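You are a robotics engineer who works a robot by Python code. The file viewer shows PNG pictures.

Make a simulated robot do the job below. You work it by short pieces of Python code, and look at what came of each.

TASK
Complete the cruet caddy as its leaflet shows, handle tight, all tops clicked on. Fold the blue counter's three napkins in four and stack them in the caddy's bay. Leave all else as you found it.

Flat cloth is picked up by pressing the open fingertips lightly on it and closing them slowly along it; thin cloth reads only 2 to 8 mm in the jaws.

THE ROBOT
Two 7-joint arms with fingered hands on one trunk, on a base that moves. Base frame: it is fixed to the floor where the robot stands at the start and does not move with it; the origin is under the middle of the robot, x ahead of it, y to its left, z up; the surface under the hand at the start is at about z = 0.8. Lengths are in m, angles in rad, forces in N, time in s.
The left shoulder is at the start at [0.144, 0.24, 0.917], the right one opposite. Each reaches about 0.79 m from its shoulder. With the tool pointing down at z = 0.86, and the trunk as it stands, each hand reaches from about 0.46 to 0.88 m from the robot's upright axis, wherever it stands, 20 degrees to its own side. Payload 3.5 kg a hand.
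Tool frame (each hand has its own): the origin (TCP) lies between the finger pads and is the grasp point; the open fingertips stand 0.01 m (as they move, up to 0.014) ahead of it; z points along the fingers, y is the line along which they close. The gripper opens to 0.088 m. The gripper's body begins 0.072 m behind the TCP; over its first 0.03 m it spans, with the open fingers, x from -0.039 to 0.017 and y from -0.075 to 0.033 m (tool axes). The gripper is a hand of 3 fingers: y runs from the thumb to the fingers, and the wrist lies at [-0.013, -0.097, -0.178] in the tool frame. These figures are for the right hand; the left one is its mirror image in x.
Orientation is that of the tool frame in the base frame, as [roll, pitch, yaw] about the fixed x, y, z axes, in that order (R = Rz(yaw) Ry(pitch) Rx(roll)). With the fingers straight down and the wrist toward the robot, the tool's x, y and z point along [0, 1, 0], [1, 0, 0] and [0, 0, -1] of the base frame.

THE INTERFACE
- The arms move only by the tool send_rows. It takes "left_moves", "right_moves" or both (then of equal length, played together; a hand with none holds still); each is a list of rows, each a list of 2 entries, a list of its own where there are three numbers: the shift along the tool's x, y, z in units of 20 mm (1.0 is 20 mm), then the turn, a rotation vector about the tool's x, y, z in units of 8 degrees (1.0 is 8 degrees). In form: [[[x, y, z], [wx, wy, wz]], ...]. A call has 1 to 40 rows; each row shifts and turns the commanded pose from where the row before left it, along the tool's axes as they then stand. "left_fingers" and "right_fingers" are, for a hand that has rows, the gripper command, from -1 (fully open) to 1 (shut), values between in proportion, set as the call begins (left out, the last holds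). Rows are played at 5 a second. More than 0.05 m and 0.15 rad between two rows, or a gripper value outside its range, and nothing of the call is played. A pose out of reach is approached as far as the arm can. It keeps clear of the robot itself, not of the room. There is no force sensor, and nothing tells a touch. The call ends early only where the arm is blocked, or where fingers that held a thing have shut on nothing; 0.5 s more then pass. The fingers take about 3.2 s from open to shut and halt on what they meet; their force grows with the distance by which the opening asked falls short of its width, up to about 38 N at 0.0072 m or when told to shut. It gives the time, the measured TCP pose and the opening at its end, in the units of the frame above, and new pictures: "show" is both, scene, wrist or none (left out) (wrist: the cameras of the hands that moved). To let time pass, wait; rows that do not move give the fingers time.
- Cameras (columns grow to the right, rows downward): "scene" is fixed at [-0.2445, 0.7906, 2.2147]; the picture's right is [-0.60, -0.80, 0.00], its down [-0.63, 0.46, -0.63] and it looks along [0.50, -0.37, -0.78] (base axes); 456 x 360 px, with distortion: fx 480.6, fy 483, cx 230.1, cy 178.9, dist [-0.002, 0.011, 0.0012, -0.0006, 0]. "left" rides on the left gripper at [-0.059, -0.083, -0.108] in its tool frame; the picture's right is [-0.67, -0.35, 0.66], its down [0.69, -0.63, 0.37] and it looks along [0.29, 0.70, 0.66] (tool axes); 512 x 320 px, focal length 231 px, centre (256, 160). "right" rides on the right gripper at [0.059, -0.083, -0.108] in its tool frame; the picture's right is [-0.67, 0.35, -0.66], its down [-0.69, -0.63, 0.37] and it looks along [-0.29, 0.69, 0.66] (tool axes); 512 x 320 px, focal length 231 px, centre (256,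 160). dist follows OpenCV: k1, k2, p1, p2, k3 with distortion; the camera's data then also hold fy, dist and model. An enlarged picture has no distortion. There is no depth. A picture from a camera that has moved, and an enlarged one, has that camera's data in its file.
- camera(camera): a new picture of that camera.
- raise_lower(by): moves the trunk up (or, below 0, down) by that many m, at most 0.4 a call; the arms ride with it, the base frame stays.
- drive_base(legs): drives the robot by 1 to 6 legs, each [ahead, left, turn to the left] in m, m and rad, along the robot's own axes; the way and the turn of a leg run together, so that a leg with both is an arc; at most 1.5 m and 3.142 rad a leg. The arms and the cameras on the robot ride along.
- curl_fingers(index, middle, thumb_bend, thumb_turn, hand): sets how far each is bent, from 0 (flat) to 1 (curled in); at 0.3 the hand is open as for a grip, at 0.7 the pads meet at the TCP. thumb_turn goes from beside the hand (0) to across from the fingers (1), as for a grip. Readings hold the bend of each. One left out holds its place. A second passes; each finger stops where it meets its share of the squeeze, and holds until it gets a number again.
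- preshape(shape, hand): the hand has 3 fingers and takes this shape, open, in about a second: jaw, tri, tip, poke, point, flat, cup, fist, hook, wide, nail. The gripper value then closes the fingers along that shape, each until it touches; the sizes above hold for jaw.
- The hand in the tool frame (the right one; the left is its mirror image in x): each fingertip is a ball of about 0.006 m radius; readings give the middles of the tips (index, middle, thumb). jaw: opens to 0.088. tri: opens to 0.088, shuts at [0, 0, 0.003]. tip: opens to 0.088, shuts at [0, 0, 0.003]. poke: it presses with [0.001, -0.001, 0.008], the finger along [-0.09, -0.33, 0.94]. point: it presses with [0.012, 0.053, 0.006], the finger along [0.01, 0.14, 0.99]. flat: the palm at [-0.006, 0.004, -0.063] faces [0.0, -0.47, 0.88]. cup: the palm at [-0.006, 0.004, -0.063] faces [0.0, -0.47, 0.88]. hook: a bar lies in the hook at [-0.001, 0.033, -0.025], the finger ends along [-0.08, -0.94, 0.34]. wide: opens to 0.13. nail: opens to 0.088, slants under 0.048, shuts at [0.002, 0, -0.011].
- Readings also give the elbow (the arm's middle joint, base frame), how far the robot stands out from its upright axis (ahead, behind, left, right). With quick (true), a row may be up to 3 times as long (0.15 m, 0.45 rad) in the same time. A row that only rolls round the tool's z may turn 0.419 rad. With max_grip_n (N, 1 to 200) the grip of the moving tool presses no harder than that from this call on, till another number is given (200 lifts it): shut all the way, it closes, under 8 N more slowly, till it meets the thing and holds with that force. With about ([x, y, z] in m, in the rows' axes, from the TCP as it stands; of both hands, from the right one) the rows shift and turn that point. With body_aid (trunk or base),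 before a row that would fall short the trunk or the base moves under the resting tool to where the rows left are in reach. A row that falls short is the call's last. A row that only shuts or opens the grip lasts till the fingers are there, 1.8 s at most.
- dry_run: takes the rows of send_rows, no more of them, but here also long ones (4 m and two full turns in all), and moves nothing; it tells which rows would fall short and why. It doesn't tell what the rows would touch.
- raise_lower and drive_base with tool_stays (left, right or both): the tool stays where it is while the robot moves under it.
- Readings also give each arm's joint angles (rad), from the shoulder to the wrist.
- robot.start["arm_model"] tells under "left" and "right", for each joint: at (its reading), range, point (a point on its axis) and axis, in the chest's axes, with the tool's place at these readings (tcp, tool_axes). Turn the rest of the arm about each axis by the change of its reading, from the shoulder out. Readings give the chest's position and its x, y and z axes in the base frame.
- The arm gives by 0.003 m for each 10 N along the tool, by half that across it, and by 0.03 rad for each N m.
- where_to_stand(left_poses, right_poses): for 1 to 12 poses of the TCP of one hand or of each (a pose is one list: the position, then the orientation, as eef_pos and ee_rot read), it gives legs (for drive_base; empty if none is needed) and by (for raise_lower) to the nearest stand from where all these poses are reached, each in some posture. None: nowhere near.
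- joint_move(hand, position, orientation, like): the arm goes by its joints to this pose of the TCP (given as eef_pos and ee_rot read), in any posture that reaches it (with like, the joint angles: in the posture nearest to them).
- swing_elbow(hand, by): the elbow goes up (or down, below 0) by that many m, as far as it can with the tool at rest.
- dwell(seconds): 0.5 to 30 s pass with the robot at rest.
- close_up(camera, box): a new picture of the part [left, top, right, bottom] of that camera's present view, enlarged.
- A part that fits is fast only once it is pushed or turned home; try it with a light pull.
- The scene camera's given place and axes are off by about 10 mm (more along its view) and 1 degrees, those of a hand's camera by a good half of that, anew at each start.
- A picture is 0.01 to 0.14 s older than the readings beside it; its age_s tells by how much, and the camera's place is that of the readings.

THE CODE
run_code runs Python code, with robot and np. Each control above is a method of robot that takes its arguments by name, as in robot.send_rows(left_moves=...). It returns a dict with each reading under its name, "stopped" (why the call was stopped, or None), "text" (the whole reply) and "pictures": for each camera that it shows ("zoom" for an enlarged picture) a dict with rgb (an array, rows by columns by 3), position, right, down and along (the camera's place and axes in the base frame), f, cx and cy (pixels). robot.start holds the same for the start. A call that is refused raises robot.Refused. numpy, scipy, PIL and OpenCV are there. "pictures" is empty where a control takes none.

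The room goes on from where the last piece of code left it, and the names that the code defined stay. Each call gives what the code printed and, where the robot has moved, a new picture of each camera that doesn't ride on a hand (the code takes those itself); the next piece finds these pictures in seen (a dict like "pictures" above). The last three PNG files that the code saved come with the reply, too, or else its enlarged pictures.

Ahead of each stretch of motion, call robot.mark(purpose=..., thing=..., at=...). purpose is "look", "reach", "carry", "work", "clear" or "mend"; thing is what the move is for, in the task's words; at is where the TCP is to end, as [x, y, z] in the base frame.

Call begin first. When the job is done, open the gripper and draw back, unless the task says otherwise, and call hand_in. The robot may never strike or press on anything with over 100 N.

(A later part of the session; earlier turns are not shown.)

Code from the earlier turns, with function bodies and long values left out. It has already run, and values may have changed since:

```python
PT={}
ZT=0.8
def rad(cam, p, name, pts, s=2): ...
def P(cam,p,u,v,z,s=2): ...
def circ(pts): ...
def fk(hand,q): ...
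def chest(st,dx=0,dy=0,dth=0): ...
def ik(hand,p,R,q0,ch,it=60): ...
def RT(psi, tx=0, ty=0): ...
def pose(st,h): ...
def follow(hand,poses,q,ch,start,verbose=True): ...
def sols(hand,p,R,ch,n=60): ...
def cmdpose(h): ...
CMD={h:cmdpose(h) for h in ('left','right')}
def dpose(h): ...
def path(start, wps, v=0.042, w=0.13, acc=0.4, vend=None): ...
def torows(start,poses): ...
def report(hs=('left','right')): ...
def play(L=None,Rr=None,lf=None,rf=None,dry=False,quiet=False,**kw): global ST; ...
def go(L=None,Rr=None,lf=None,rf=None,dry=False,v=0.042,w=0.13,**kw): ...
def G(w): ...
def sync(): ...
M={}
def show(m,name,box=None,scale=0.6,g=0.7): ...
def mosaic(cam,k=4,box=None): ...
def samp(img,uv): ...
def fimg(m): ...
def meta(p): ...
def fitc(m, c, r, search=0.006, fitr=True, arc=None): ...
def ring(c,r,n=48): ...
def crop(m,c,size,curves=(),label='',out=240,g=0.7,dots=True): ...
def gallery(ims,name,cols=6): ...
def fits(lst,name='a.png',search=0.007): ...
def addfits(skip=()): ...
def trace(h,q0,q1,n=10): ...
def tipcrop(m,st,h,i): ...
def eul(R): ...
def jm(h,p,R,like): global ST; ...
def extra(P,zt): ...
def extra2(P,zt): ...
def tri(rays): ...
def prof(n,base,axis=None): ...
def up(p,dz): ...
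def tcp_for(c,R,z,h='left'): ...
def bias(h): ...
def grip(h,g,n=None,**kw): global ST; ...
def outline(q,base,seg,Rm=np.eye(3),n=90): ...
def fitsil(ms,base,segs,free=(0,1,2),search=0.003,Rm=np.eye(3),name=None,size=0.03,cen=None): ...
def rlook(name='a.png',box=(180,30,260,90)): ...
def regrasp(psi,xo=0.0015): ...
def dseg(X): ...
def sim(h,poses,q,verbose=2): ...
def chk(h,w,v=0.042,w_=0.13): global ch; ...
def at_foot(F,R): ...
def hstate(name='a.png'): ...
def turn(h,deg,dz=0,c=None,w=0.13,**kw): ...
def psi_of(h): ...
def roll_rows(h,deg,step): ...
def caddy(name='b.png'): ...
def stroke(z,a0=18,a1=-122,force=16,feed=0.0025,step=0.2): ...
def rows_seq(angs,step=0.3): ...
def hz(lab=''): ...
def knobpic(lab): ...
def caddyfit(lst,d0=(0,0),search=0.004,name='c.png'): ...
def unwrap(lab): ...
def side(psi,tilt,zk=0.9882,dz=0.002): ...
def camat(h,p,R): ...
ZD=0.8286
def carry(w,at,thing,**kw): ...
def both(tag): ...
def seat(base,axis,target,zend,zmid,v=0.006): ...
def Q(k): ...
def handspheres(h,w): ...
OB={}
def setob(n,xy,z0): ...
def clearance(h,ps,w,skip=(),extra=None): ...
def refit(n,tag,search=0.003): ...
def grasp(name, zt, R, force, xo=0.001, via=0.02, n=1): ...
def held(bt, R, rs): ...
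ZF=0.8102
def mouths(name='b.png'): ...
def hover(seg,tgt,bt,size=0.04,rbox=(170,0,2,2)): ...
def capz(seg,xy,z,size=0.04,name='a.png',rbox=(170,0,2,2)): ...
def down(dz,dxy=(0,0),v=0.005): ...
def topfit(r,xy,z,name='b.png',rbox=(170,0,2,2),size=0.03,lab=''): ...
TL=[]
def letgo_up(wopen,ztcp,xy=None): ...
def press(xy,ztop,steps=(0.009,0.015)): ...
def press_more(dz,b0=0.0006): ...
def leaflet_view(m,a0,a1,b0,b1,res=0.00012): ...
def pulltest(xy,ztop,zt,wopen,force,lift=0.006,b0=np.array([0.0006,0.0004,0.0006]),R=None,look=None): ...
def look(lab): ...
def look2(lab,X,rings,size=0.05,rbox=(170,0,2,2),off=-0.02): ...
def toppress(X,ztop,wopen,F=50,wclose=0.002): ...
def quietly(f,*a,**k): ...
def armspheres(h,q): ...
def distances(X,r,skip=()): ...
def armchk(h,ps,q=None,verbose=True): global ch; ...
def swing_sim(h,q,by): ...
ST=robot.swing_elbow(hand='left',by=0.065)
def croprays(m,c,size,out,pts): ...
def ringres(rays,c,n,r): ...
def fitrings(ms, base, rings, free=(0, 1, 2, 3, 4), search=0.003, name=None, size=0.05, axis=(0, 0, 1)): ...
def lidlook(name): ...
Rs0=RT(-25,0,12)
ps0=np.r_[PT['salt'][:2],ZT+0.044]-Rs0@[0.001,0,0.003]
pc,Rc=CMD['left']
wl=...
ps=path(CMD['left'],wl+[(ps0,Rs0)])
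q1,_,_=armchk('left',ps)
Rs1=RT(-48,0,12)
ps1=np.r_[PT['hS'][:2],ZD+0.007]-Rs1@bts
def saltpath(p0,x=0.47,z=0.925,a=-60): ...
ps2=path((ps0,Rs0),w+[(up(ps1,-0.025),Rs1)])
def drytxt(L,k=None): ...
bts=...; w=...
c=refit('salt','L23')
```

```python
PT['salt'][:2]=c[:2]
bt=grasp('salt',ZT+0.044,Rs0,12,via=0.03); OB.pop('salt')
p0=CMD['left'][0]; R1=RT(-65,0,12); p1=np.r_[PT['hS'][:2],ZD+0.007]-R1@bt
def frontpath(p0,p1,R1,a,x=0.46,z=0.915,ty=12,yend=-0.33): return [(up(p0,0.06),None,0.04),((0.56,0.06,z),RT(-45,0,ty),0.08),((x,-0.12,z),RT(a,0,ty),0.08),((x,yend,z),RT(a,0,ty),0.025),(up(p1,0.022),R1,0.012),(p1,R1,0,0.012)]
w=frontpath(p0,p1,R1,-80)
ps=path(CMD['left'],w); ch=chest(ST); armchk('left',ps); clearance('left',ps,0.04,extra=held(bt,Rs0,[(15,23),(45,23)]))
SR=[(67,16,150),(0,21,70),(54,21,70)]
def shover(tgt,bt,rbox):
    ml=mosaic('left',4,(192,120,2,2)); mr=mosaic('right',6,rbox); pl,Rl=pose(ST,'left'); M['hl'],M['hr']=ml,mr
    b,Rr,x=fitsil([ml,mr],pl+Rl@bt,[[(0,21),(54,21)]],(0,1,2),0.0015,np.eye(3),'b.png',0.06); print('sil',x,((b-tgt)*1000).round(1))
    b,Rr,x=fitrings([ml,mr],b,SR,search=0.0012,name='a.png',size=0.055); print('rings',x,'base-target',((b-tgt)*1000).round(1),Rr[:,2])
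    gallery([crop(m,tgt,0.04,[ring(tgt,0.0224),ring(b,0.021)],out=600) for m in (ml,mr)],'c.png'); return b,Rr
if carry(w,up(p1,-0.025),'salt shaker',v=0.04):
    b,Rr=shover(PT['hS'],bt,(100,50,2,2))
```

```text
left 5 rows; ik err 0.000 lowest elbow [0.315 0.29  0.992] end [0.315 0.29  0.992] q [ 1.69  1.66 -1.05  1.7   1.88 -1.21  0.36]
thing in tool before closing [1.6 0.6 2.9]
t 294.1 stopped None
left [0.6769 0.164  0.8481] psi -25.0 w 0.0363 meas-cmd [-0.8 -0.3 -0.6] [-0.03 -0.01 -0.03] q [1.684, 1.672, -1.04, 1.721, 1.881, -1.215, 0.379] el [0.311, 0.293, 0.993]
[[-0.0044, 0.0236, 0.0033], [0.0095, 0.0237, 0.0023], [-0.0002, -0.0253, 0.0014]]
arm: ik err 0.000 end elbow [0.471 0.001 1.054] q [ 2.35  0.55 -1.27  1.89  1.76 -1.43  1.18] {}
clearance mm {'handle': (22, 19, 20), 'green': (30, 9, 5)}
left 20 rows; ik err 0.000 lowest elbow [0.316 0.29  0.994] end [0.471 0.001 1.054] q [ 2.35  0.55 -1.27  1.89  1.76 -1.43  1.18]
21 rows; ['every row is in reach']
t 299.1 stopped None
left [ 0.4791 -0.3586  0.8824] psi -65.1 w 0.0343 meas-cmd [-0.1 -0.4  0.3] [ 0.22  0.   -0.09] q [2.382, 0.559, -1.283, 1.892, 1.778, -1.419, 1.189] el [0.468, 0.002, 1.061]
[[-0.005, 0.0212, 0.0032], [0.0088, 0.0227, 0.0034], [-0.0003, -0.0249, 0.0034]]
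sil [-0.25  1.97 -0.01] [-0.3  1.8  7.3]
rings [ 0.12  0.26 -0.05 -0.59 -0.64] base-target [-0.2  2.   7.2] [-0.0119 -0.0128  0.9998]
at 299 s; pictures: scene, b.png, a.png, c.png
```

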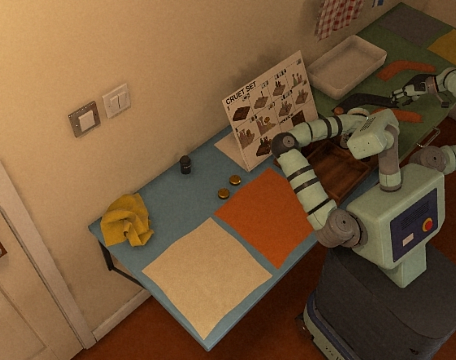

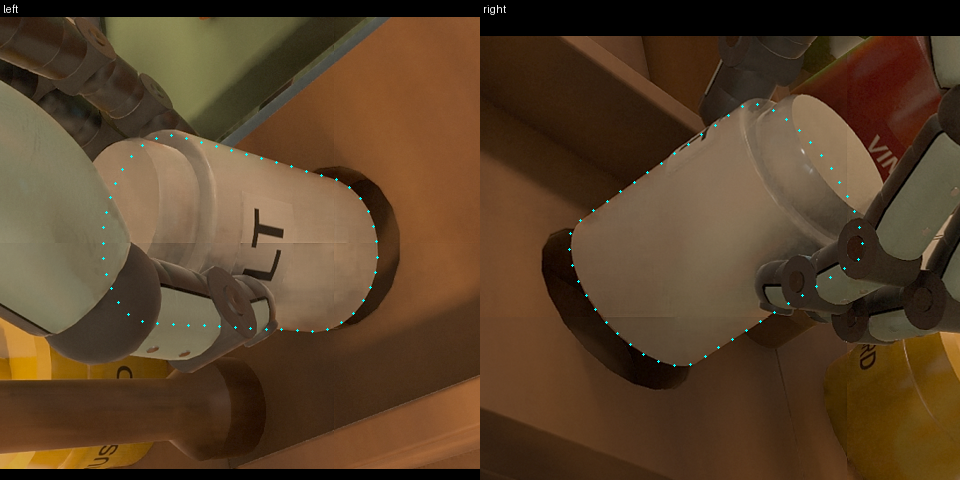

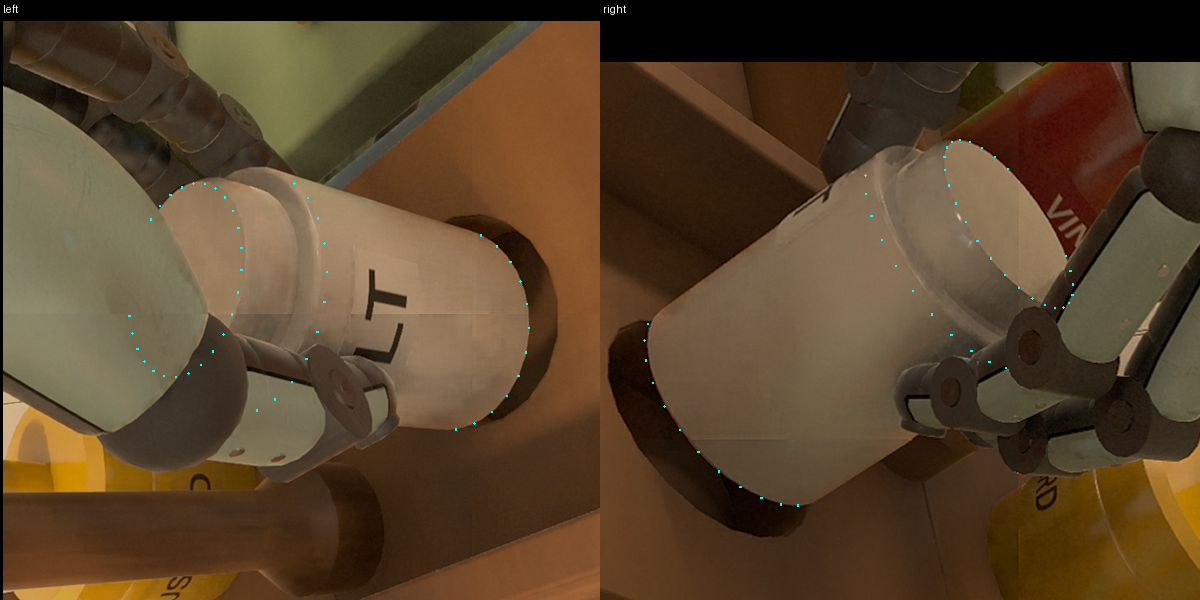

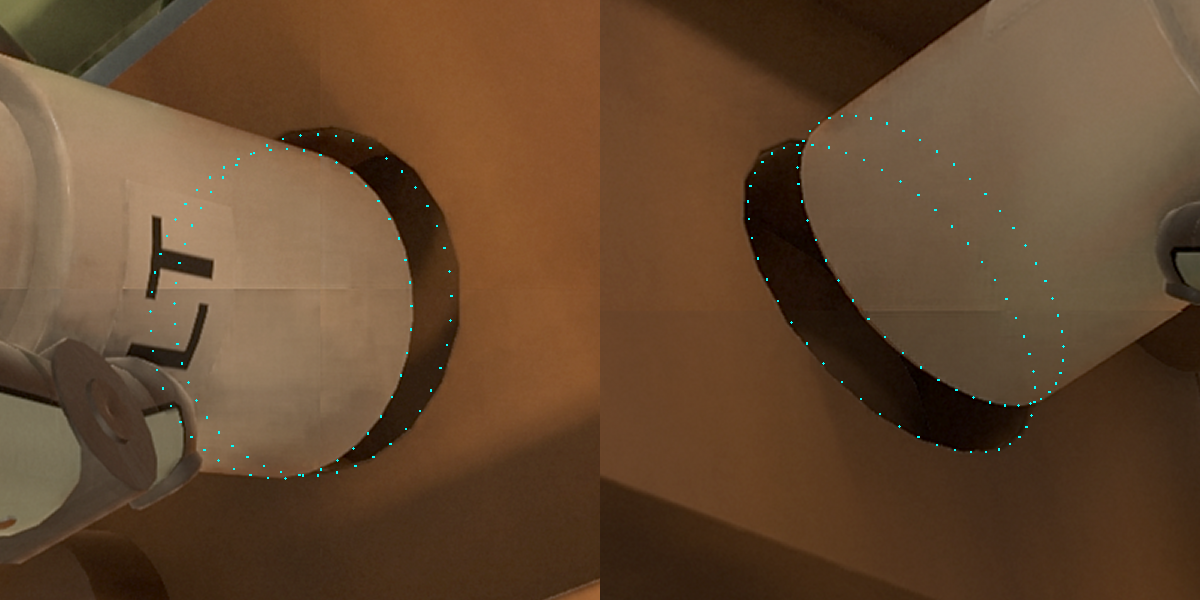

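```python
def insert(b,axis,tgt):
    b0=bias('left')[2]
    seat(b,axis,tgt,ZD-0.005,ZD+0.002,0.005)
    if bias('left')[2]-b0<0.0015: down(0.0135,v=0.007); return True
    print('RESISTS'); return False
insert(b,Rr[:,2],PT['hS']+[-0.0006,-0.0007,0])
setob('salt',PT['hS'],ZF); ch=chest(ST)
Rp0=RT(-58,0,12); pp0=np.r_[PT['pepper'][:2],ZT+0.044]-Rp0@[0.001,0,0.003]
pc,Rc=CMD['left']
wl=[(up(pc,0.04),None,0.015),((0.46,-0.32,0.912),RT(-80,0,12),0.025),((0.46,-0.12,0.915),RT(-80,0,12),0.08),((0.58,0.11,0.925),RT(-62,0,12),0.1),(up(pp0,0.08)+[-0.03,-0.005,0],Rp0,0.035),(up(pp0,0.052),Rp0,0,0.025)]
a_=path(CMD['left'],wl+[(pp0,Rp0)]); q1,_,_=armchk('left',a_); clearance('left',a_,0.058); print(drytxt(a_))
btp=Rp0.T@(np.r_[PT['pepper'][:2],ZT]-pp0)
for a1 in (-80,-95,-110):
    R1=RT(a1,0,12); p1=np.r_[PT['hP'][:2],ZD+0.007]-R1@btp
    w=[(up(pp0,0.06)+[-0.005,0,0],None,0.04),((0.56,0.06,0.915),RT(-65,0,12),0.08),((0.45,-0.14,0.915),RT(min(a1,-85),0,12),0.1),((0.40,-0.345,0.912),R1,0.025),(up(p1,0.022),R1,0.012),(p1,R1,0,0.012)]
    b_=path((pp0,Rp0),w+[(up(p1,-0.025),R1)]); print(a1,len(a_[::3]),drytxt(a_[::-1][::3][::-1]+b_)); armchk('left',b_,q1); clearance('left',b_,0.04,skip=('pepper',),extra=held(btp,Rp0,[(15,23),(45,23)]))
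```

```text
t 300.1 stopped None
left [ 0.4794 -0.3605  0.8704] psi -65.1 w 0.0343 meas-cmd [ 0.1 -0.1  0.4] [ 0.2  -0.02 -0.12] q [2.353, 0.553, -1.292, 1.902, 1.738, -1.396, 1.201] el [0.472, 0.002, 1.052]
[[-0.005, 0.0212, 0.0032], [0.0088, 0.0227, 0.0034], [-0.0003, -0.0249, 0.0034]]
z 0.8569 meas-cmd [-0.  -0.   0.4] [[-0.005, 0.0212, 0.0032], [0.0088, 0.0227, 0.0034], [-0.0003, -0.0249, 0.0034]] None
arm: ik err 0.000 end elbow [0.407 0.229 0.962] q [ 1.76  1.27 -0.93  0.8   2.4  -1.59 -0.68] {'handle': (67, 0, 12)}
clearance mm {'salt': (6, 0, 10), 'pepper': (7, 21, 10), 'wall': (20, 20, 7), 'handle': (21, 0, 15), 'green': (29, 8, 5)}
ok
-80 8 x1 row 25, 26, 27, 28, 29, 30, 31 (row 25: the arm would meet the robot's body; short
arm: ik err 0.000 end elbow [ 0.472 -0.023  1.048] q [ 2.35  0.48 -1.25  2.07  1.7  -1.35  1.18] {}
clearance mm {'wall': (22, 0, 7), 'green': (33, 11, 5)}
-95 8 x1 row 26, 27, 28, 29 (row 26: the arm would meet the robot's body; short by 0.023 m 
arm: ik err 0.000 end elbow [ 0.481 -0.007  1.025] q [ 2.26  0.51 -1.2   2.04  1.76 -1.24  0.78] {}
clearance mm {'wall': (22, 0, 7)}
-110 8 x1 row 28 (row 28: the arm would meet the robot's body; short by 0.009 m and 0.0 rad;
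arm: ik err 0.000 end elbow [0.486 0.    1.009] q [ 2.2   0.52 -1.17  1.98  1.92 -1.17  0.36] {'green': (67, 23, 7)}
clearance mm {'wall': (22, 0, 7)}
at 301 s; pictures: scene
```

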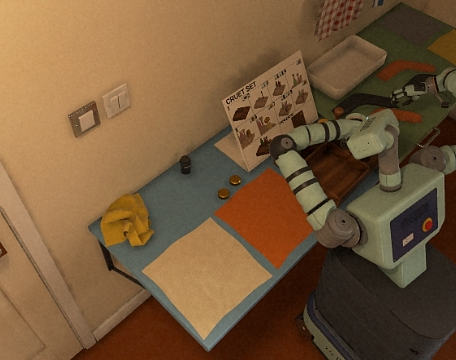

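```python
for ty,a1 in ((12,-118),(6,-100),(6,-110),(3,-105)):
    Rp0=RT(-60,0,ty); pp0=np.r_[PT['pepper'][:2],ZT+0.044]-Rp0@[0.001,0,0.003]
    wl[-2:]=[(up(pp0,0.08)+[-0.03,-0.005,0],Rp0,0.035),(up(pp0,0.052),Rp0,0,0.025)]
    a_=path(CMD['left'],wl+[(pp0,Rp0)]); print(ty,a1); q1,_,_=armchk('left',a_); clearance('left',a_[8:],0.058,skip=('pepper',))
    btp=Rp0.T@(np.r_[PT['pepper'][:2],ZT]-pp0)
    R1=RT(a1,0,ty); p1=np.r_[PT['hP'][:2],ZD+0.007]-R1@btp
    w=[(up(pp0,0.06)+[-0.005,0,0],None,0.04),((0.56,0.06,0.915),RT(-70,0,ty),0.08),((0.45,-0.14,0.912),RT(a1+10,0,ty),0.1),((0.405,-0.345,0.91),R1,0.025),(up(p1,0.022),R1,0.012),(p1,R1,0,0.012)]
    b_=path((pp0,Rp0),w+[(up(p1,-0.025),R1)]); print(drytxt(a_[::-1][::3][::-1]+b_)); armchk('left',b_,q1); clearance('left',b_,0.04,skip=('pepper',),extra=held(btp,Rp0,[(15,23),(45,23)]))
```

```text
12 -118
arm: ik err 0.000 end elbow [0.411 0.225 0.962] q [ 1.77  1.26 -0.93  0.76  2.42 -1.62 -0.71] {'handle': (67, 0, 12)}
clearance mm {'wall': (21, 12, 6), 'green': (29, 0, 5)}
ok
arm: ik err 0.000 end elbow [ 0.489 -0.001  0.993] q [ 2.15  0.5  -1.13  1.94  2.02 -1.2   0.16] {'green': (55, 22, 7), 'handle': (66, 22, 12)}
clearance mm {'wall': (24, 0, 7), 'salt': (32, 17, 20)}
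6 -100
arm: ik err 0.004 end elbow [0.461 0.147 0.987] q [ 1.99  0.98 -0.97  0.11  2.49 -1.92 -0.83] {'handle': (67, 0, 12), 'wall': (67, 22, 12)}
clearance mm {'wall': (18, 12, 7), 'green': (29, 0, 5)}
ok
arm: ik err 0.244 end elbow [ 0.35  -0.223  1.038] q [ 2.57 -0.36  0.11  0.05  1.51 -2.   -0.15] {'handle': (43, 22, 9), 'leaflet': (57, 10, 12), 'wall': (69, 0, 12)}
clearance mm {'wall': (20, 0, 7), 'salt': (33, 17, 20), 'green': (34, 11, 5)}
6 -110
arm: ik err 0.004 end elbow [0.461 0.147 0.987] q [ 1.99  0.98 -0.97  0.11  2.49 -1.92 -0.83] {'handle': (67, 0, 12), 'wall': (67, 22, 12)}
clearance mm {'wall': (18, 12, 7), 'green': (29, 0, 5)}
ok
arm: ik err 0.235 end elbow [ 0.36  -0.218  1.034] q [ 2.54 -0.35  0.21  0.05  1.52 -2.08 -0.28] {'handle': (29, 22, 9), 'leaflet': (47, 10, 12), 'wall': (69, 0, 12)}
clearance mm {'wall': (20, 0, 7), 'salt': (33, 17, 20)}
3 -105
arm: ik err 0.011 end elbow [0.461 0.148 0.983] q [ 1.99  1.06 -1.34  0.27  2.83 -1.87 -0.78] {'handle': (67, 0, 12), 'wall': (68, 22, 12)}
clearance mm {'wall': (16, 12, 7), 'green': (29, 0, 5)}
x1 row 7, 8, 9, 10 (row 7: the arm is stretched; short by 0.011 m and 0.0 rad; anothe
arm: ik err 0.006 end elbow [0.469 0.002 1.06 ] q [ 2.38  0.57 -1.38  1.91  2.13 -0.94  0.27] {'handle': (64, 22, 12)}
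clearance mm {'wall': (19, 0, 7), 'salt': (33, 17, 20), 'green': (35, 11, 5)}
at 301 s; pictures: scene
```

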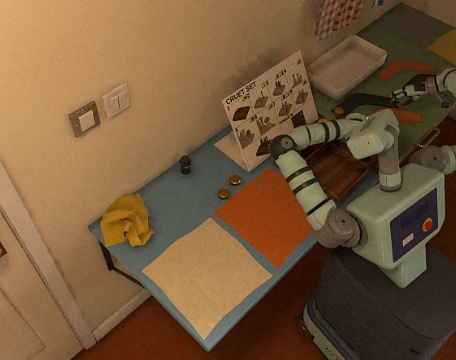

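```python
Rp0=RT(-57,0,12); pp0=np.r_[PT['pepper'][:2],ZT+0.044]-Rp0@[0.001,0,0.003]
wl[-2:]=[(up(pp0,0.075)+[-0.03,-0.005,0],Rp0,0.035),(up(pp0,0.05),Rp0,0,0.025)]
robot.mark(purpose='clear',thing='salt shaker',at=[0.46,-0.32,0.912])
play([CMD['left']],lf=G(0.059),quiet=True); sync()
robot.mark(purpose='reach',thing='pepper shaker',at=[float(a) for a in pp0])
if go(L=wl+[(pp0,Rp0)],dry=True): go(L=wl)
c=refit('pepper','L24')
```

```text
23 rows; ['every row is in reach']
t 307.8 stopped None
left [0.7567 0.2069 0.8986] psi -57.2 w 0.0601 meas-cmd [0.7 0.1 0.3] [-0.03  0.21 -0.21] q [1.908, 1.265, -0.962, 0.742, 2.416, -1.719, -0.581] el [0.412, 0.222, 0.987]
pepper shift [-1.3  0.   0. ] r 15.7
at 308 s; pictures: scene, a.png
```

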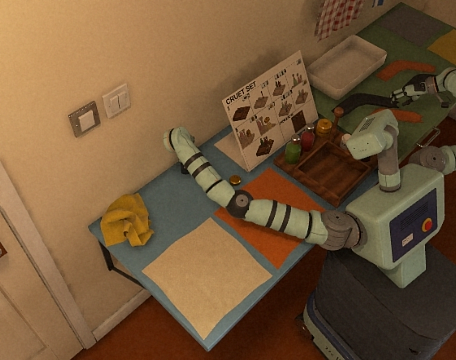

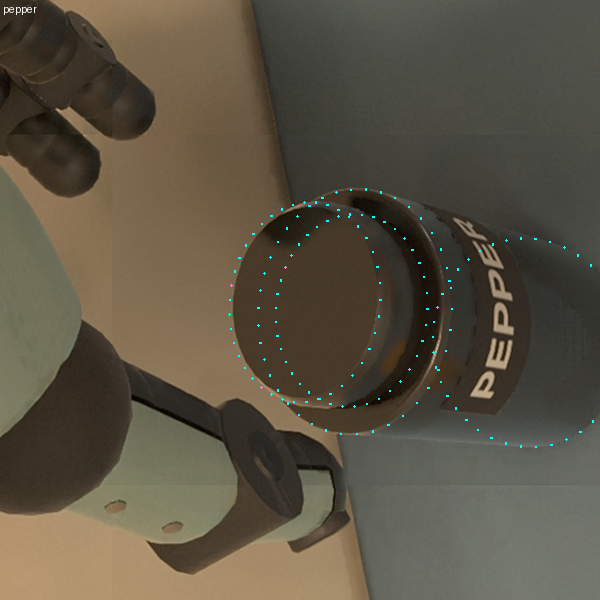

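```python
PT['pepper'][:2]=(PT['pepper'][:2]+3*c[:2])/4
bt=grasp('pepper',ZT+0.044,Rp0,12,via=0.03); OB.pop('pepper')
p0=CMD['left'][0]; R1=RT(-118,0,12); p1=np.r_[PT['hP'][:2]+[-0.0005,-0.0005],ZD+0.007]-R1@(bt+[0,-0.0015,0])
w=[(up(p0,0.06)+[-0.005,0,0],None,0.04),((0.56,0.06,0.915),RT(-70,0,12),0.08),((0.45,-0.14,0.912),RT(-108,0,12),0.1),((0.405,-0.345,0.91),R1,0.025),(up(p1,0.022),R1,0.012),(p1,R1,0,0.012)]
ps=path(CMD['left'],w); ch=chest(ST); armchk('left',ps)
SR=[(67,16,150),(0,21,70),(56,21,70)]
if carry(w,up(p1,-0.025),'pepper shaker',v=0.04):
    b,Rr=shover(PT['hP'],bt,(30,10,2,2))
```

```text
left 4 rows; ik err 0.000 lowest elbow [0.403 0.235 0.961] end [0.403 0.235 0.961] q [ 1.76  1.29 -0.95  0.85  2.39 -1.56 -0.65]
thing in tool before closing [2.  0.7 2.6]
t 310.8 stopped None
left [0.7539 0.2068 0.8481] psi -57.2 w 0.0334 meas-cmd [-0.4  0.1  0.1] [ 0.03  0.12 -0.21] q [1.749, 1.311, -0.927, 0.881, 2.386, -1.569, -0.628] el [0.399, 0.24, 0.961]
[[-0.0045, 0.0225, 0.0043], [0.0086, 0.0226, 0.003], [0.0003, -0.0261, 0.0029]]
arm: ik err 0.000 end elbow [ 0.486 -0.003  1.008] q [ 2.2   0.5  -1.09  1.91  2.09 -1.24  0.16] {'green': (68, 21, 7)}
left 22 rows; ik err 0.000 lowest elbow [0.404 0.234 0.965] end [ 0.486 -0.003  1.008] q [ 2.2   0.5  -1.09  1.91  2.09 -1.24  0.16]
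23 rows; ['every row is in reach']
t 316.5 stopped None
left [ 0.3895 -0.3727  0.8821] psi -117.8 w 0.0334 meas-cmd [ 0.3  0.5 -0. ] [-0.04  0.11  0.19] q [2.217, 0.51, -1.105, 1.916, 2.091, -1.22, 0.168] el [0.484, 0.0, 1.014]
[[-0.0062, 0.0206, 0.0039], [0.0086, 0.0226, 0.003], [-0.0001, -0.0261, 0.0021]]
sil [0.14 0.93 2.04] [-0.9 -0.4  9. ]
rings [ 0.1   1.77 -1.84  0.08 -0.37] base-target [-0.8  1.4  7.2] [ 0.0015 -0.0074  1.    ]
at 317 s; pictures: scene, b.png, a.png, c.png
```

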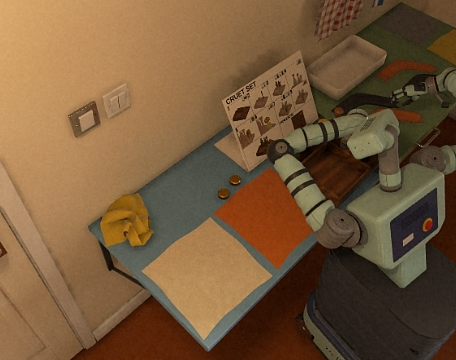

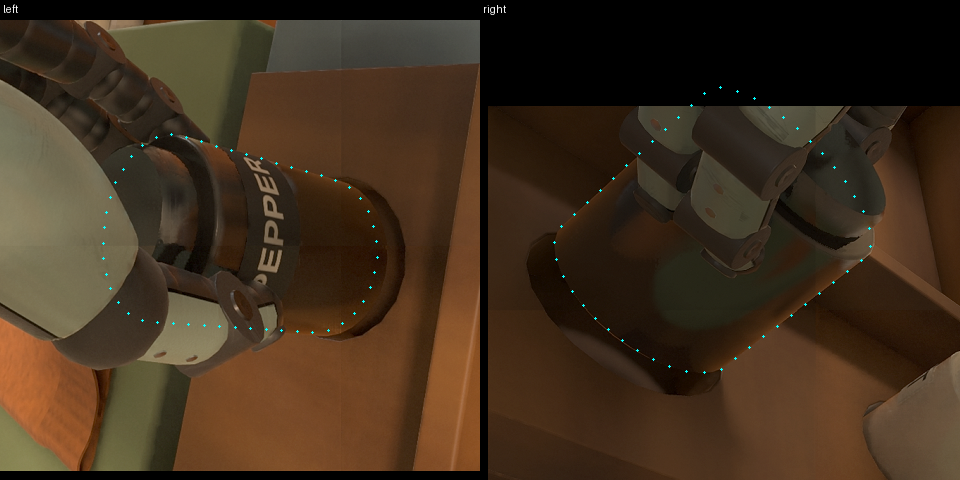

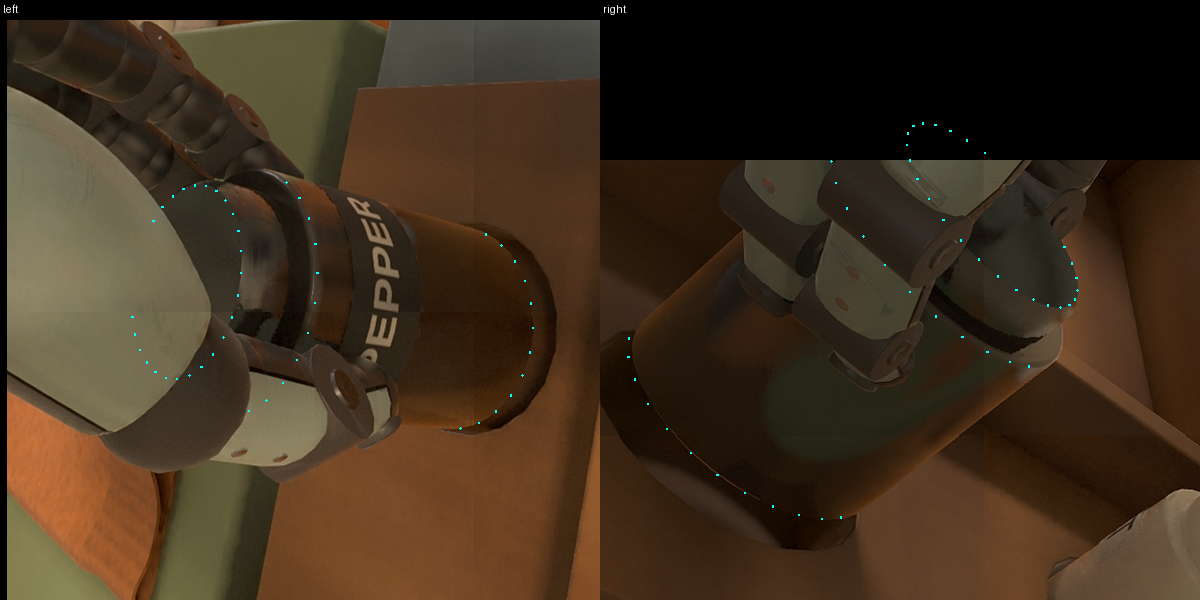

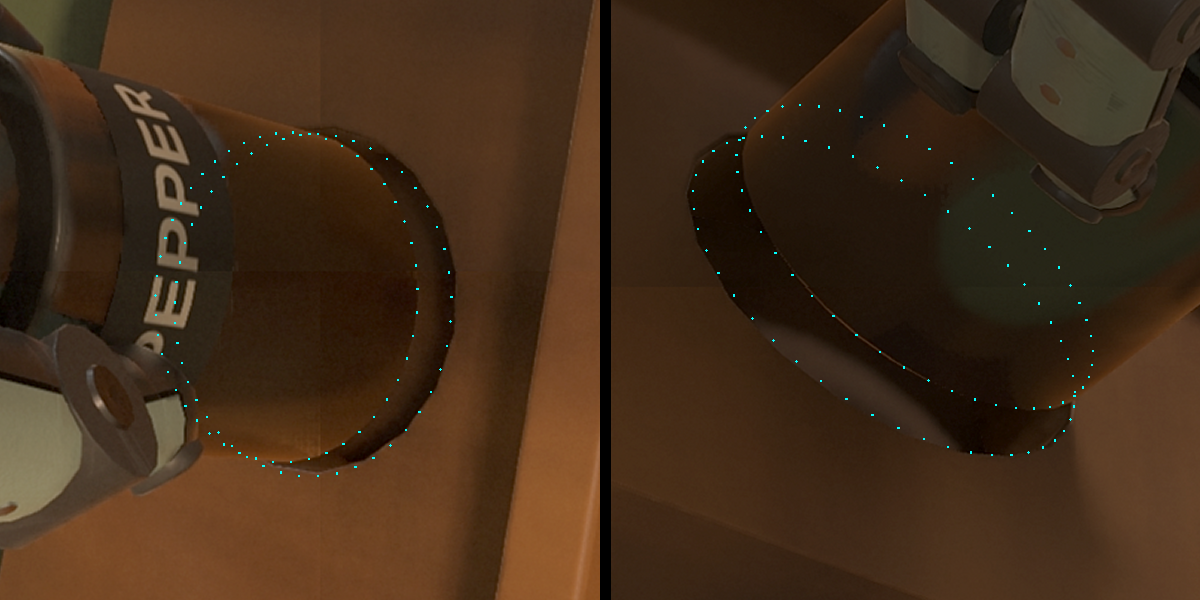

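```python
insert(b,Rr[:,2],PT['hP']+[-0.0006,-0.0002,0])
setob('pepper',PT['hP'],ZF); ch=chest(ST)
for hn,opts in (('hS',((-45,0),(-45,5),(-55,5),(-55,8),(-65,8))),('hP',((-95,0),(-105,0),(-105,4),(-115,4)))):
    for psi,ty in opts:
        R=RT(psi,0,ty); p=np.r_[PT[hn][:2],ZF+0.065]-R@[0.001,0,0.003]
        L=path(CMD['left'],[(up(CMD['left'][0],0.04),None,0.01),((0.44,-0.33,0.91),RT(-95,0,4),0.02),(up(p,0.035),R,0),(p,R)])
        print(hn,psi,ty,drytxt(L),end=' '); clearance('left',[(up(p,d),R) for d in (0,0.015,0.03)],0.058,skip=('salt',) if hn=='hS' else ('pepper',))
```

```text
t 317.5 stopped None
left [ 0.3894 -0.3743  0.8694] psi -117.8 w 0.0334 meas-cmd [ 0.1  0.1 -0.6] [ 0.2  -0.15  0.19] q [2.21, 0.508, -1.133, 1.934, 2.049, -1.187, 0.169] el [0.485, -0.001, 1.01]
[[-0.0062, 0.0206, 0.0039], [0.0086, 0.0226, 0.003], [-0.0001, -0.0261, 0.0021]]
z 0.856 meas-cmd [-0.2 -0.1 -0.5] [[-0.0035, 0.0209, 0.0025], [0.0085, 0.0216, 0.0025], [-0.0003, -0.0254, 0.0028]] None
hS -45 0 ok clearance mm {'handle': (14, 1, 14)}
hS -45 5 ok clearance mm {'handle': (21, 1, 14)}
hS -55 5 ok clearance mm {'handle': (17, 0, 15)}
hS -55 8 ok clearance mm {'handle': (21, 0, 15)}
hS -65 8 ok clearance mm {'handle': (15, 0, 15)}
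hP -95 0 ok clearance mm {}
hP -105 0 ok clearance mm {}
hP -105 4 ok clearance mm {}
hP -115 4 ok clearance mm {}
at 318 s; pictures: scene
```

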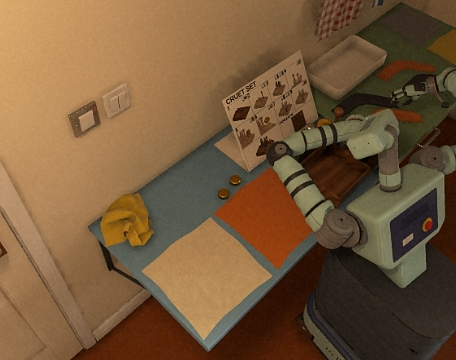

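```python
Rg=RT(-40,0,3); pg=np.r_[PT['gB'][:2],ZT+0.0083]-Rg@[0.001,0,0.003]
robot.mark(purpose='clear',thing='pepper shaker',at=[0.405,-0.345,0.905])
play([CMD['left']],lf=G(0.059),quiet=True); sync(); pc,Rc=CMD['left']
wl=[(up(pc,0.04),None,0.015),((0.41,-0.33,0.905),RT(-115,0,10),0.025),((0.455,-0.12,0.905),RT(-90,0,8),0.08),((0.54,0.07,0.895),RT(-50,0,3),0.06),(up(pg,0.06),Rg,0.02),(up(pg,0.04),Rg,0,0.02)]
a_=path(CMD['left'],wl+[(pg,Rg)]); ch=chest(ST); q1,c1,_=armchk('left',a_); clearance('left',a_,0.059); t=drytxt(a_); print(t)
robot.mark(purpose='reach',thing='brass shaker top',at=[float(a) for a in pg])
if t=='ok' and c1>0.015:
    go(L=wl); c=refit('gB','L25')
    def shakertops(name='b.png'):
        mr=mosaic('right',6,(85,0,2,3)); ms=mosaic('scene',6,(304,120,1,1)); ims=[]
        for n,hn in (('salt','hS'),('pepper','hP')):
            bb,Rr,x=fitrings([mr],np.r_[PT[hn][:2],ZF],[(67,16,178),(56,21,70)],(0,1),0.002); PT[n+'M']=up(bb,0.067); print(n,x,PT[n+'M']); ims.append(crop(mr,PT[n+'M'],0.035,[ring(PT[n+'M'],0.016),ring(up(bb,0.056),0.021)],out=500))
        gallery(ims,name)
    shakertops()
```

```text
arm: ik err 0.000 end elbow [0.286 0.298 1.   ] q [ 1.64  1.77 -1.11  1.97  2.07 -1.02  0.19] {'green': (63, 0, 7), 'handle': (70, 0, 12)}
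clearance mm {'pepper': (5, 0, 10), 'gB': (8, 18, 10), 'gA': (18, 18, 11), 'leaflet': (18, 17, 2), 'green': (32, 9, 6)}
ok
t 324.0 stopped None
left [0.6049 0.0868 0.8534] psi -40.3 w 0.0605 meas-cmd [-0.5 -0.7  0.6] [ 0.2   0.1  -0.31] q [1.759, 1.777, -1.096, 1.955, 2.168, -1.159, 0.237] el [0.284, 0.3, 1.008]
gB shift [-0.3 -0.2  0. ] r 18.2
salt [-0.34 -0.69] [ 0.4809 -0.3586  0.8772]
pepper [-0.22 -1.37] [ 0.3922 -0.3746  0.8772]
at 324 s; pictures: scene, a.png, b.png
```

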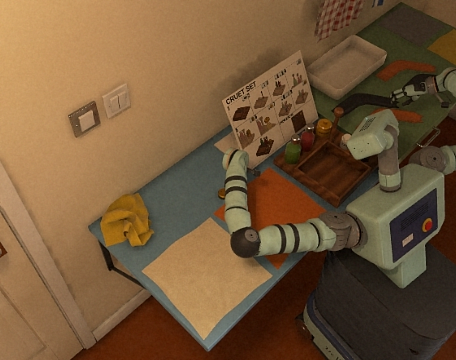

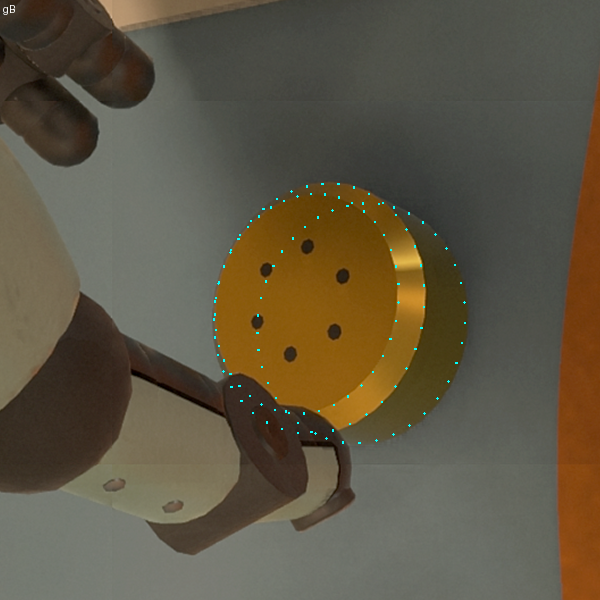

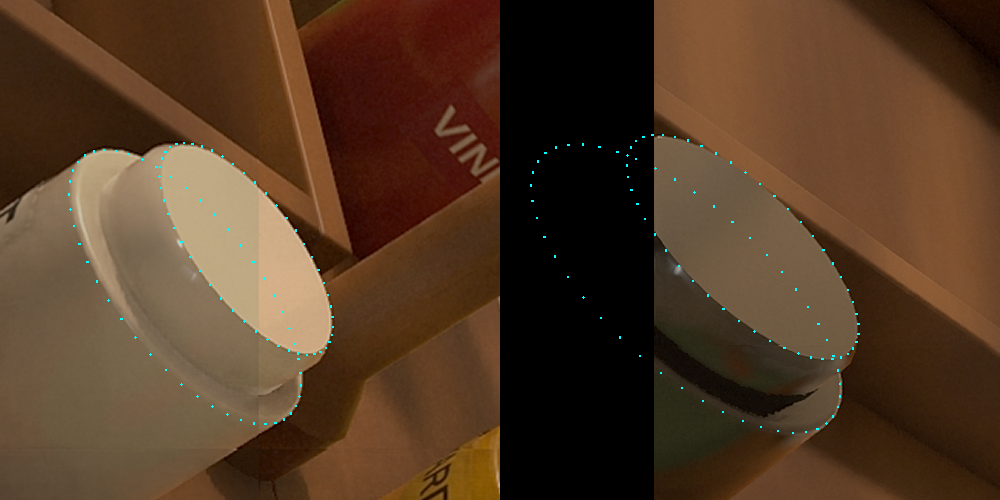

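```python
PT['gB'][:2]=c[:2]
bt=grasp('gB',ZT+0.0085,Rg,10); OB.pop('gB')
p0=CMD['left'][0]; R1=RT(-50,0,3); p1=up(PT['saltM'],0.006)-R1@(bt+[0,-0.001,0])
w=[(up(p0,0.06)+[-0.01,0,0],None,0.04),((0.52,0.03,0.905),RT(-55,0,3),0.06),((0.46,-0.12,0.908),RT(-75,0,3),0.08),((0.458,-0.32,0.91),RT(-70,0,3),0.025),(up(p1,0.012),R1,0.01),(p1,R1,0,0.01)]
ps=path(CMD['left'],w); ch=chest(ST); armchk('left',ps); c2=clearance('left',ps,0.04,extra=held(bt,Rg,[(8,21)]),skip=('salt',))
TR=[(16,18.3,120),(13,21,90),(0,21,70)]
def thover(tgt,bt,rbox):
    ml=mosaic('left',4,(192,120,2,2)); mr=mosaic('right',6,rbox); pl,Rl=pose(ST,'left'); M['hl'],M['hr']=ml,mr
    b,Rr,x=fitrings([ml,mr],pl+Rl@(bt+[0,-0.001,0]),TR,search=0.002,name='a.png',size=0.04); print('rings',x,'base-target',((b-tgt)*1000).round(1),Rr[:,2])
    gallery([crop(m,up(tgt,-0.01),0.045,[ring(tgt,0.016),ring(up(tgt,-0.011),0.021),ring(np.r_[tgt[:2],ZD],0.021)],out=600) for m in (ml,mr)],'c.png'); return b,Rr
if c2>0.008 and carry(w,up(p1,-0.016),'brass top for the salt',v=0.04):
    b,Rr=thover(PT['saltM'],bt,(110,30,2,2))
```

```text
left 4 rows; ik err 0.000 lowest elbow [0.287 0.3   1.   ] end [0.287 0.3   1.   ] q [ 1.67  1.77 -1.14  1.97  2.06 -1.01  0.19]
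thing in tool before closing [0.5 0.6 2.8]
t 327.2 stopped None
left [0.6049 0.0881 0.8127] psi -40.3 w 0.0356 meas-cmd [-0.6  0.   0.3] [ 0.2   0.1  -0.31] q [1.669, 1.777, -1.126, 1.99, 2.07, -1.025, 0.199] el [0.284, 0.302, 1.001]
[[-0.0055, 0.0231, 0.0031], [0.0098, 0.0216, 0.0035], [-0.0003, -0.0261, 0.0021]]
arm: ik err 0.000 end elbow [0.458 0.002 1.082] q [ 2.46  0.58 -1.35  1.85  1.85 -1.38  1.44] {}
clearance mm {'handle': (17, 17, 15), 'leaflet': (21, 0, 2), 'gA': (27, 0, 10), 'green': (28, 7, 6)}
left 18 rows; ik err 0.000 lowest elbow [0.284 0.3   1.003] end [0.458 0.002 1.082] q [ 2.46  0.58 -1.35  1.85  1.85 -1.38  1.44]
18 rows; ['every row is in reach']
t 331.3 stopped None
left [ 0.4806 -0.3606  0.8942] psi -50.2 w 0.0348 meas-cmd [-0.  -1.4 -0.1] [-0.08 -0.04 -0.18] q [2.468, 0.578, -1.349, 1.855, 1.85, -1.381, 1.447] el [0.457, 0.002, 1.085]
[[-0.0049, 0.0216, 0.0029], [0.01, 0.021, 0.0029], [-0.0006, -0.0263, 0.0027]]
rings [-2.77  1.72  1.02  1.51 -0.54] base-target [-2.8  0.3  6.9] [ 0.0302 -0.0109  0.9995]
at 331 s; pictures: scene, a.png, c.png
```

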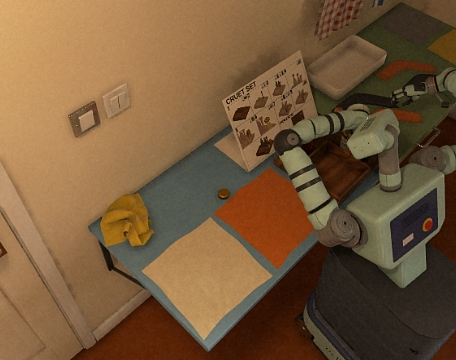

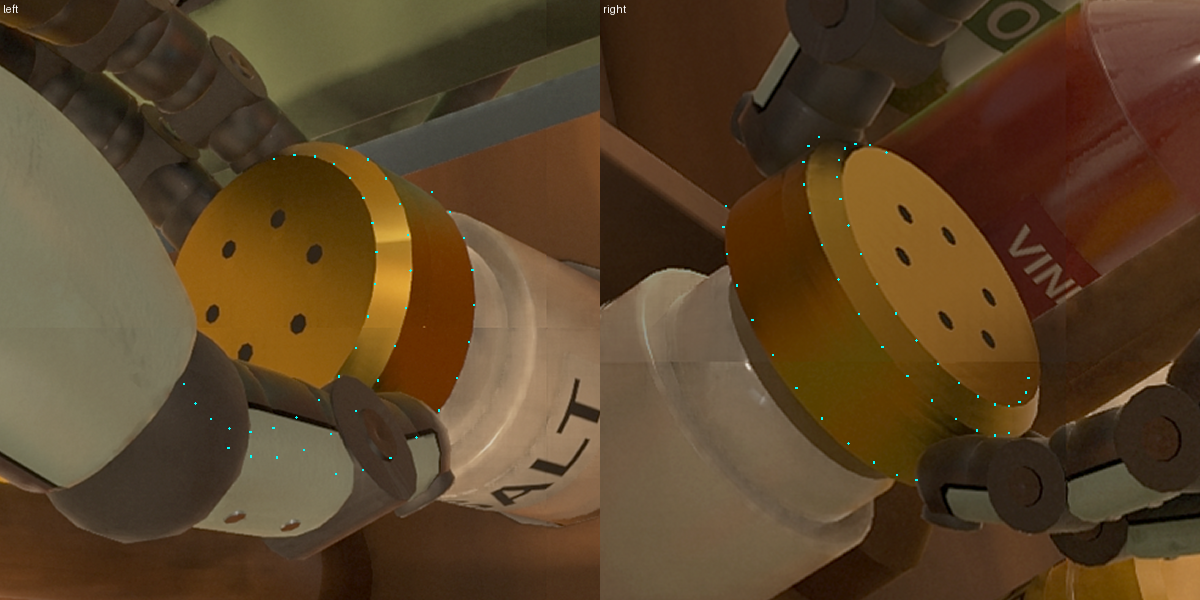

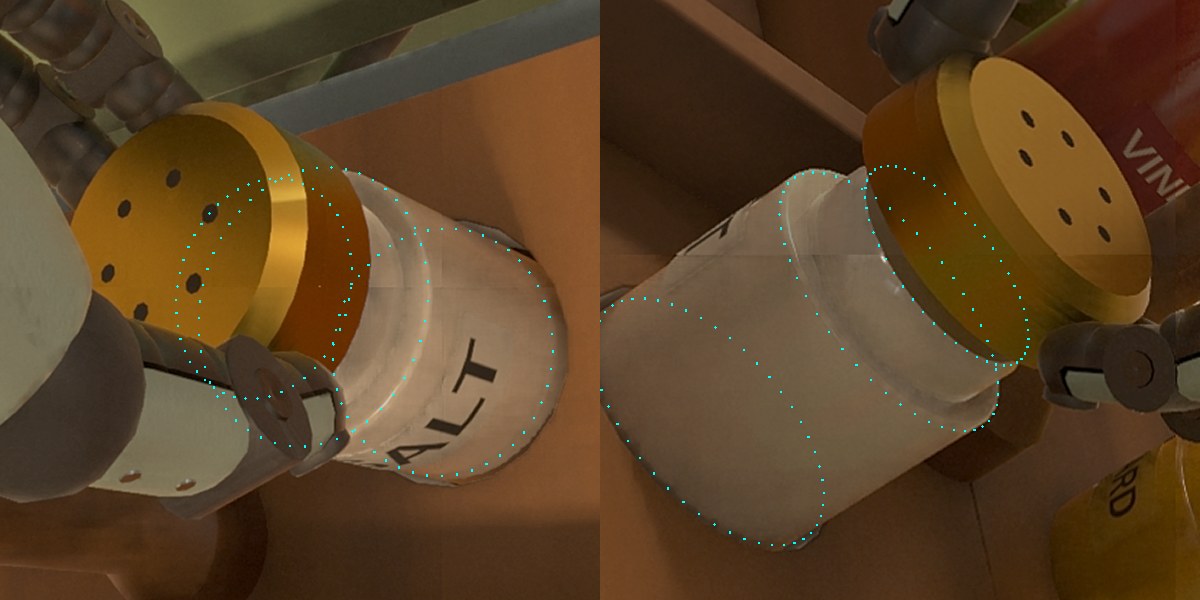

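```python
cc=b+Rr@[0,0,29/3000]
T,e=tri(croprays(M['hl'],cc,0.04,600,[(262.7,285.3)])+croprays(M['hr'],cc,0.04,600,[(346.7,277.2)])); print(((T-PT['saltM'])*1000).round(1),e)
base=T-0.016*np.array([0.015,-0.005,1]); tgt=PT['saltM']+[-0.0003,0.0002,0]; print((base-tgt)*1000)
robot.mark(purpose='work',thing='brass top on the salt',at=[float(a) for a in up(p1,-0.016)])
b0=bias('left')[2]; z0=pose(ST,'left')[0][2]
seat(base,np.array([0.015,-0.005,1])/np.linalg.norm([0.015,-0.005,1]),tgt,tgt[2]-0.005,tgt[2]+0.003,0.005)
f=bias('left')[2]
if f-b0<0.0015: f=down(0.0065)
print('depth',(tgt[2]-(base[2]+pose(ST,'left')[0][2]-z0))*1000)
TL.clear(); rg=[(-0.009,0.021),(-0.0486,0.021)]
look2('set',tgt,rg,rbox=(110,30,2,2),off=-0.01)
```

```text
[-1.9 -0.1 23.7] [0.0003, 0.0003]
[-1.8696 -0.196   7.6792]
t 332.9 stopped None
left [ 0.4819 -0.3594  0.8818] psi -50.2 w 0.0332 meas-cmd [-0.5 -0.4  0.1] [-0.13  0.24 -0.22] q [2.447, 0.578, -1.363, 1.883, 1.796, -1.365, 1.471] el [0.46, 0.004, 1.079]
[[-0.0049, 0.0236, 0.0035], [0.0097, 0.0217, 0.0024], [-0.0004, -0.0259, 0.0026]]
z 0.8782 meas-cmd [-0.2 -0.4  3. ] [[-0.0053, 0.0218, 0.0033], [0.0097, 0.0217, 0.0024], [-0.0004, -0.0259, 0.0026]] None
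depth 8.32075432320256
at 334 s; pictures: scene, b.png
```

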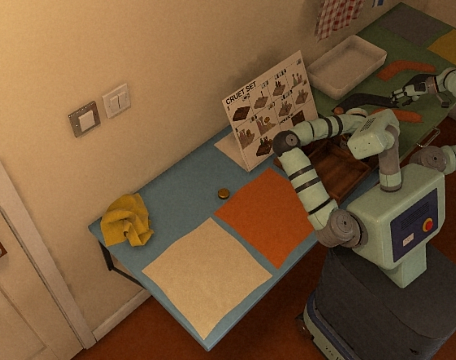

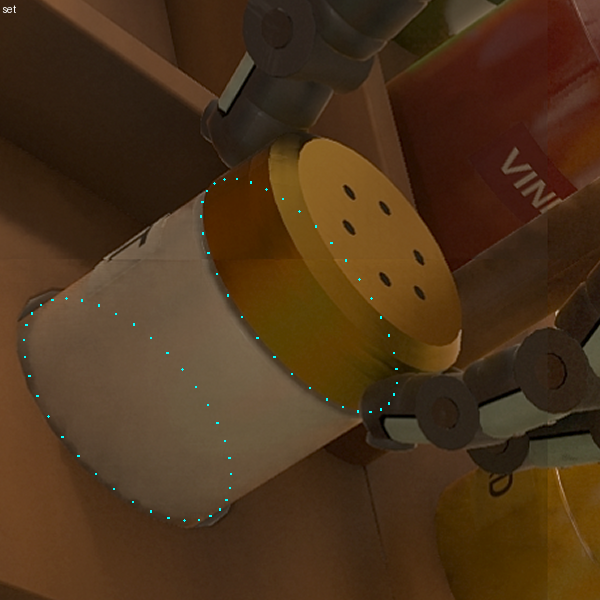

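```python
toppress(tgt,0.8843,0.054,50,0.008)
look2('pressed',tgt,rg,rbox=(110,30,2,2),off=-0.01); TL.pop(0)
p=pulltest(tgt,0.8843,0.8757,0.054,10,b0=np.array([-0.0003,-0.0004,0.0001]),look=lambda l:look2(l,tgt,rg,rbox=(110,30,2,2),off=-0.01))
```

```text
cmd depth 15.0  sank 0.3 mm  force 49 N [[-0.0048, 0.0092, 0.0038], [0.0091, 0.0099, 0.0026], [-0.0003, -0.0111, 0.0007]] [-0.6 -1.2 14.4] None
STOPPED clock: 340.0
left_eef_pos: [0.4793, -0.3571, 0.8963]
left_ee_rot: [3.131, -0.058, 0.697]
left_grip_width: 0.0077
left_shape: jaw
left_bend: [0.65, 0.67, 0.66, 1.0]
left_fingertips: [[-0.005, 0.0096, 0.0036], [0.0086, 0.0086, 0.0026], [0.0, -0.01, 0.0019]]
left_joint angles: [2.475, 0.592, -1.349, 1.874, 1.843, -1.382, 1.461]
left_elbow: [0.456, 0.006, 1.087]
right_eef_pos: [0.4449, -0.5659, 0.9703]
right_ee_rot: [2.79, 0.23, 2.479]
right_grip_width: 0.0396
right_shape: jaw
right_bend: [0.52, 0.52, 0.52, 1.0]
right_fingertips: [[0.0052, 0.0264, 0.0032], [-0.0091, 0.0256, 0.0031], [-0.0008, -0.0
t 344.2 stopped None
left [ 0.4789 -0.3585  0.8851] psi -50.1 w 0.035 meas-cmd [-1.   0.2  0.6] [ 0.07  0.18 -0.1 ] q [2.459, 0.581, -1.363, 1.887, 1.81, -1.372, 1.478] el [0.459, 0.004, 1.083]
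[[-0.0051, 0.024, 0.0034], [0.0095, 0.0244, 0.0034], [0.0, -0.0252, 0.0029]]
at 344 s; pictures: scene, b.png
```

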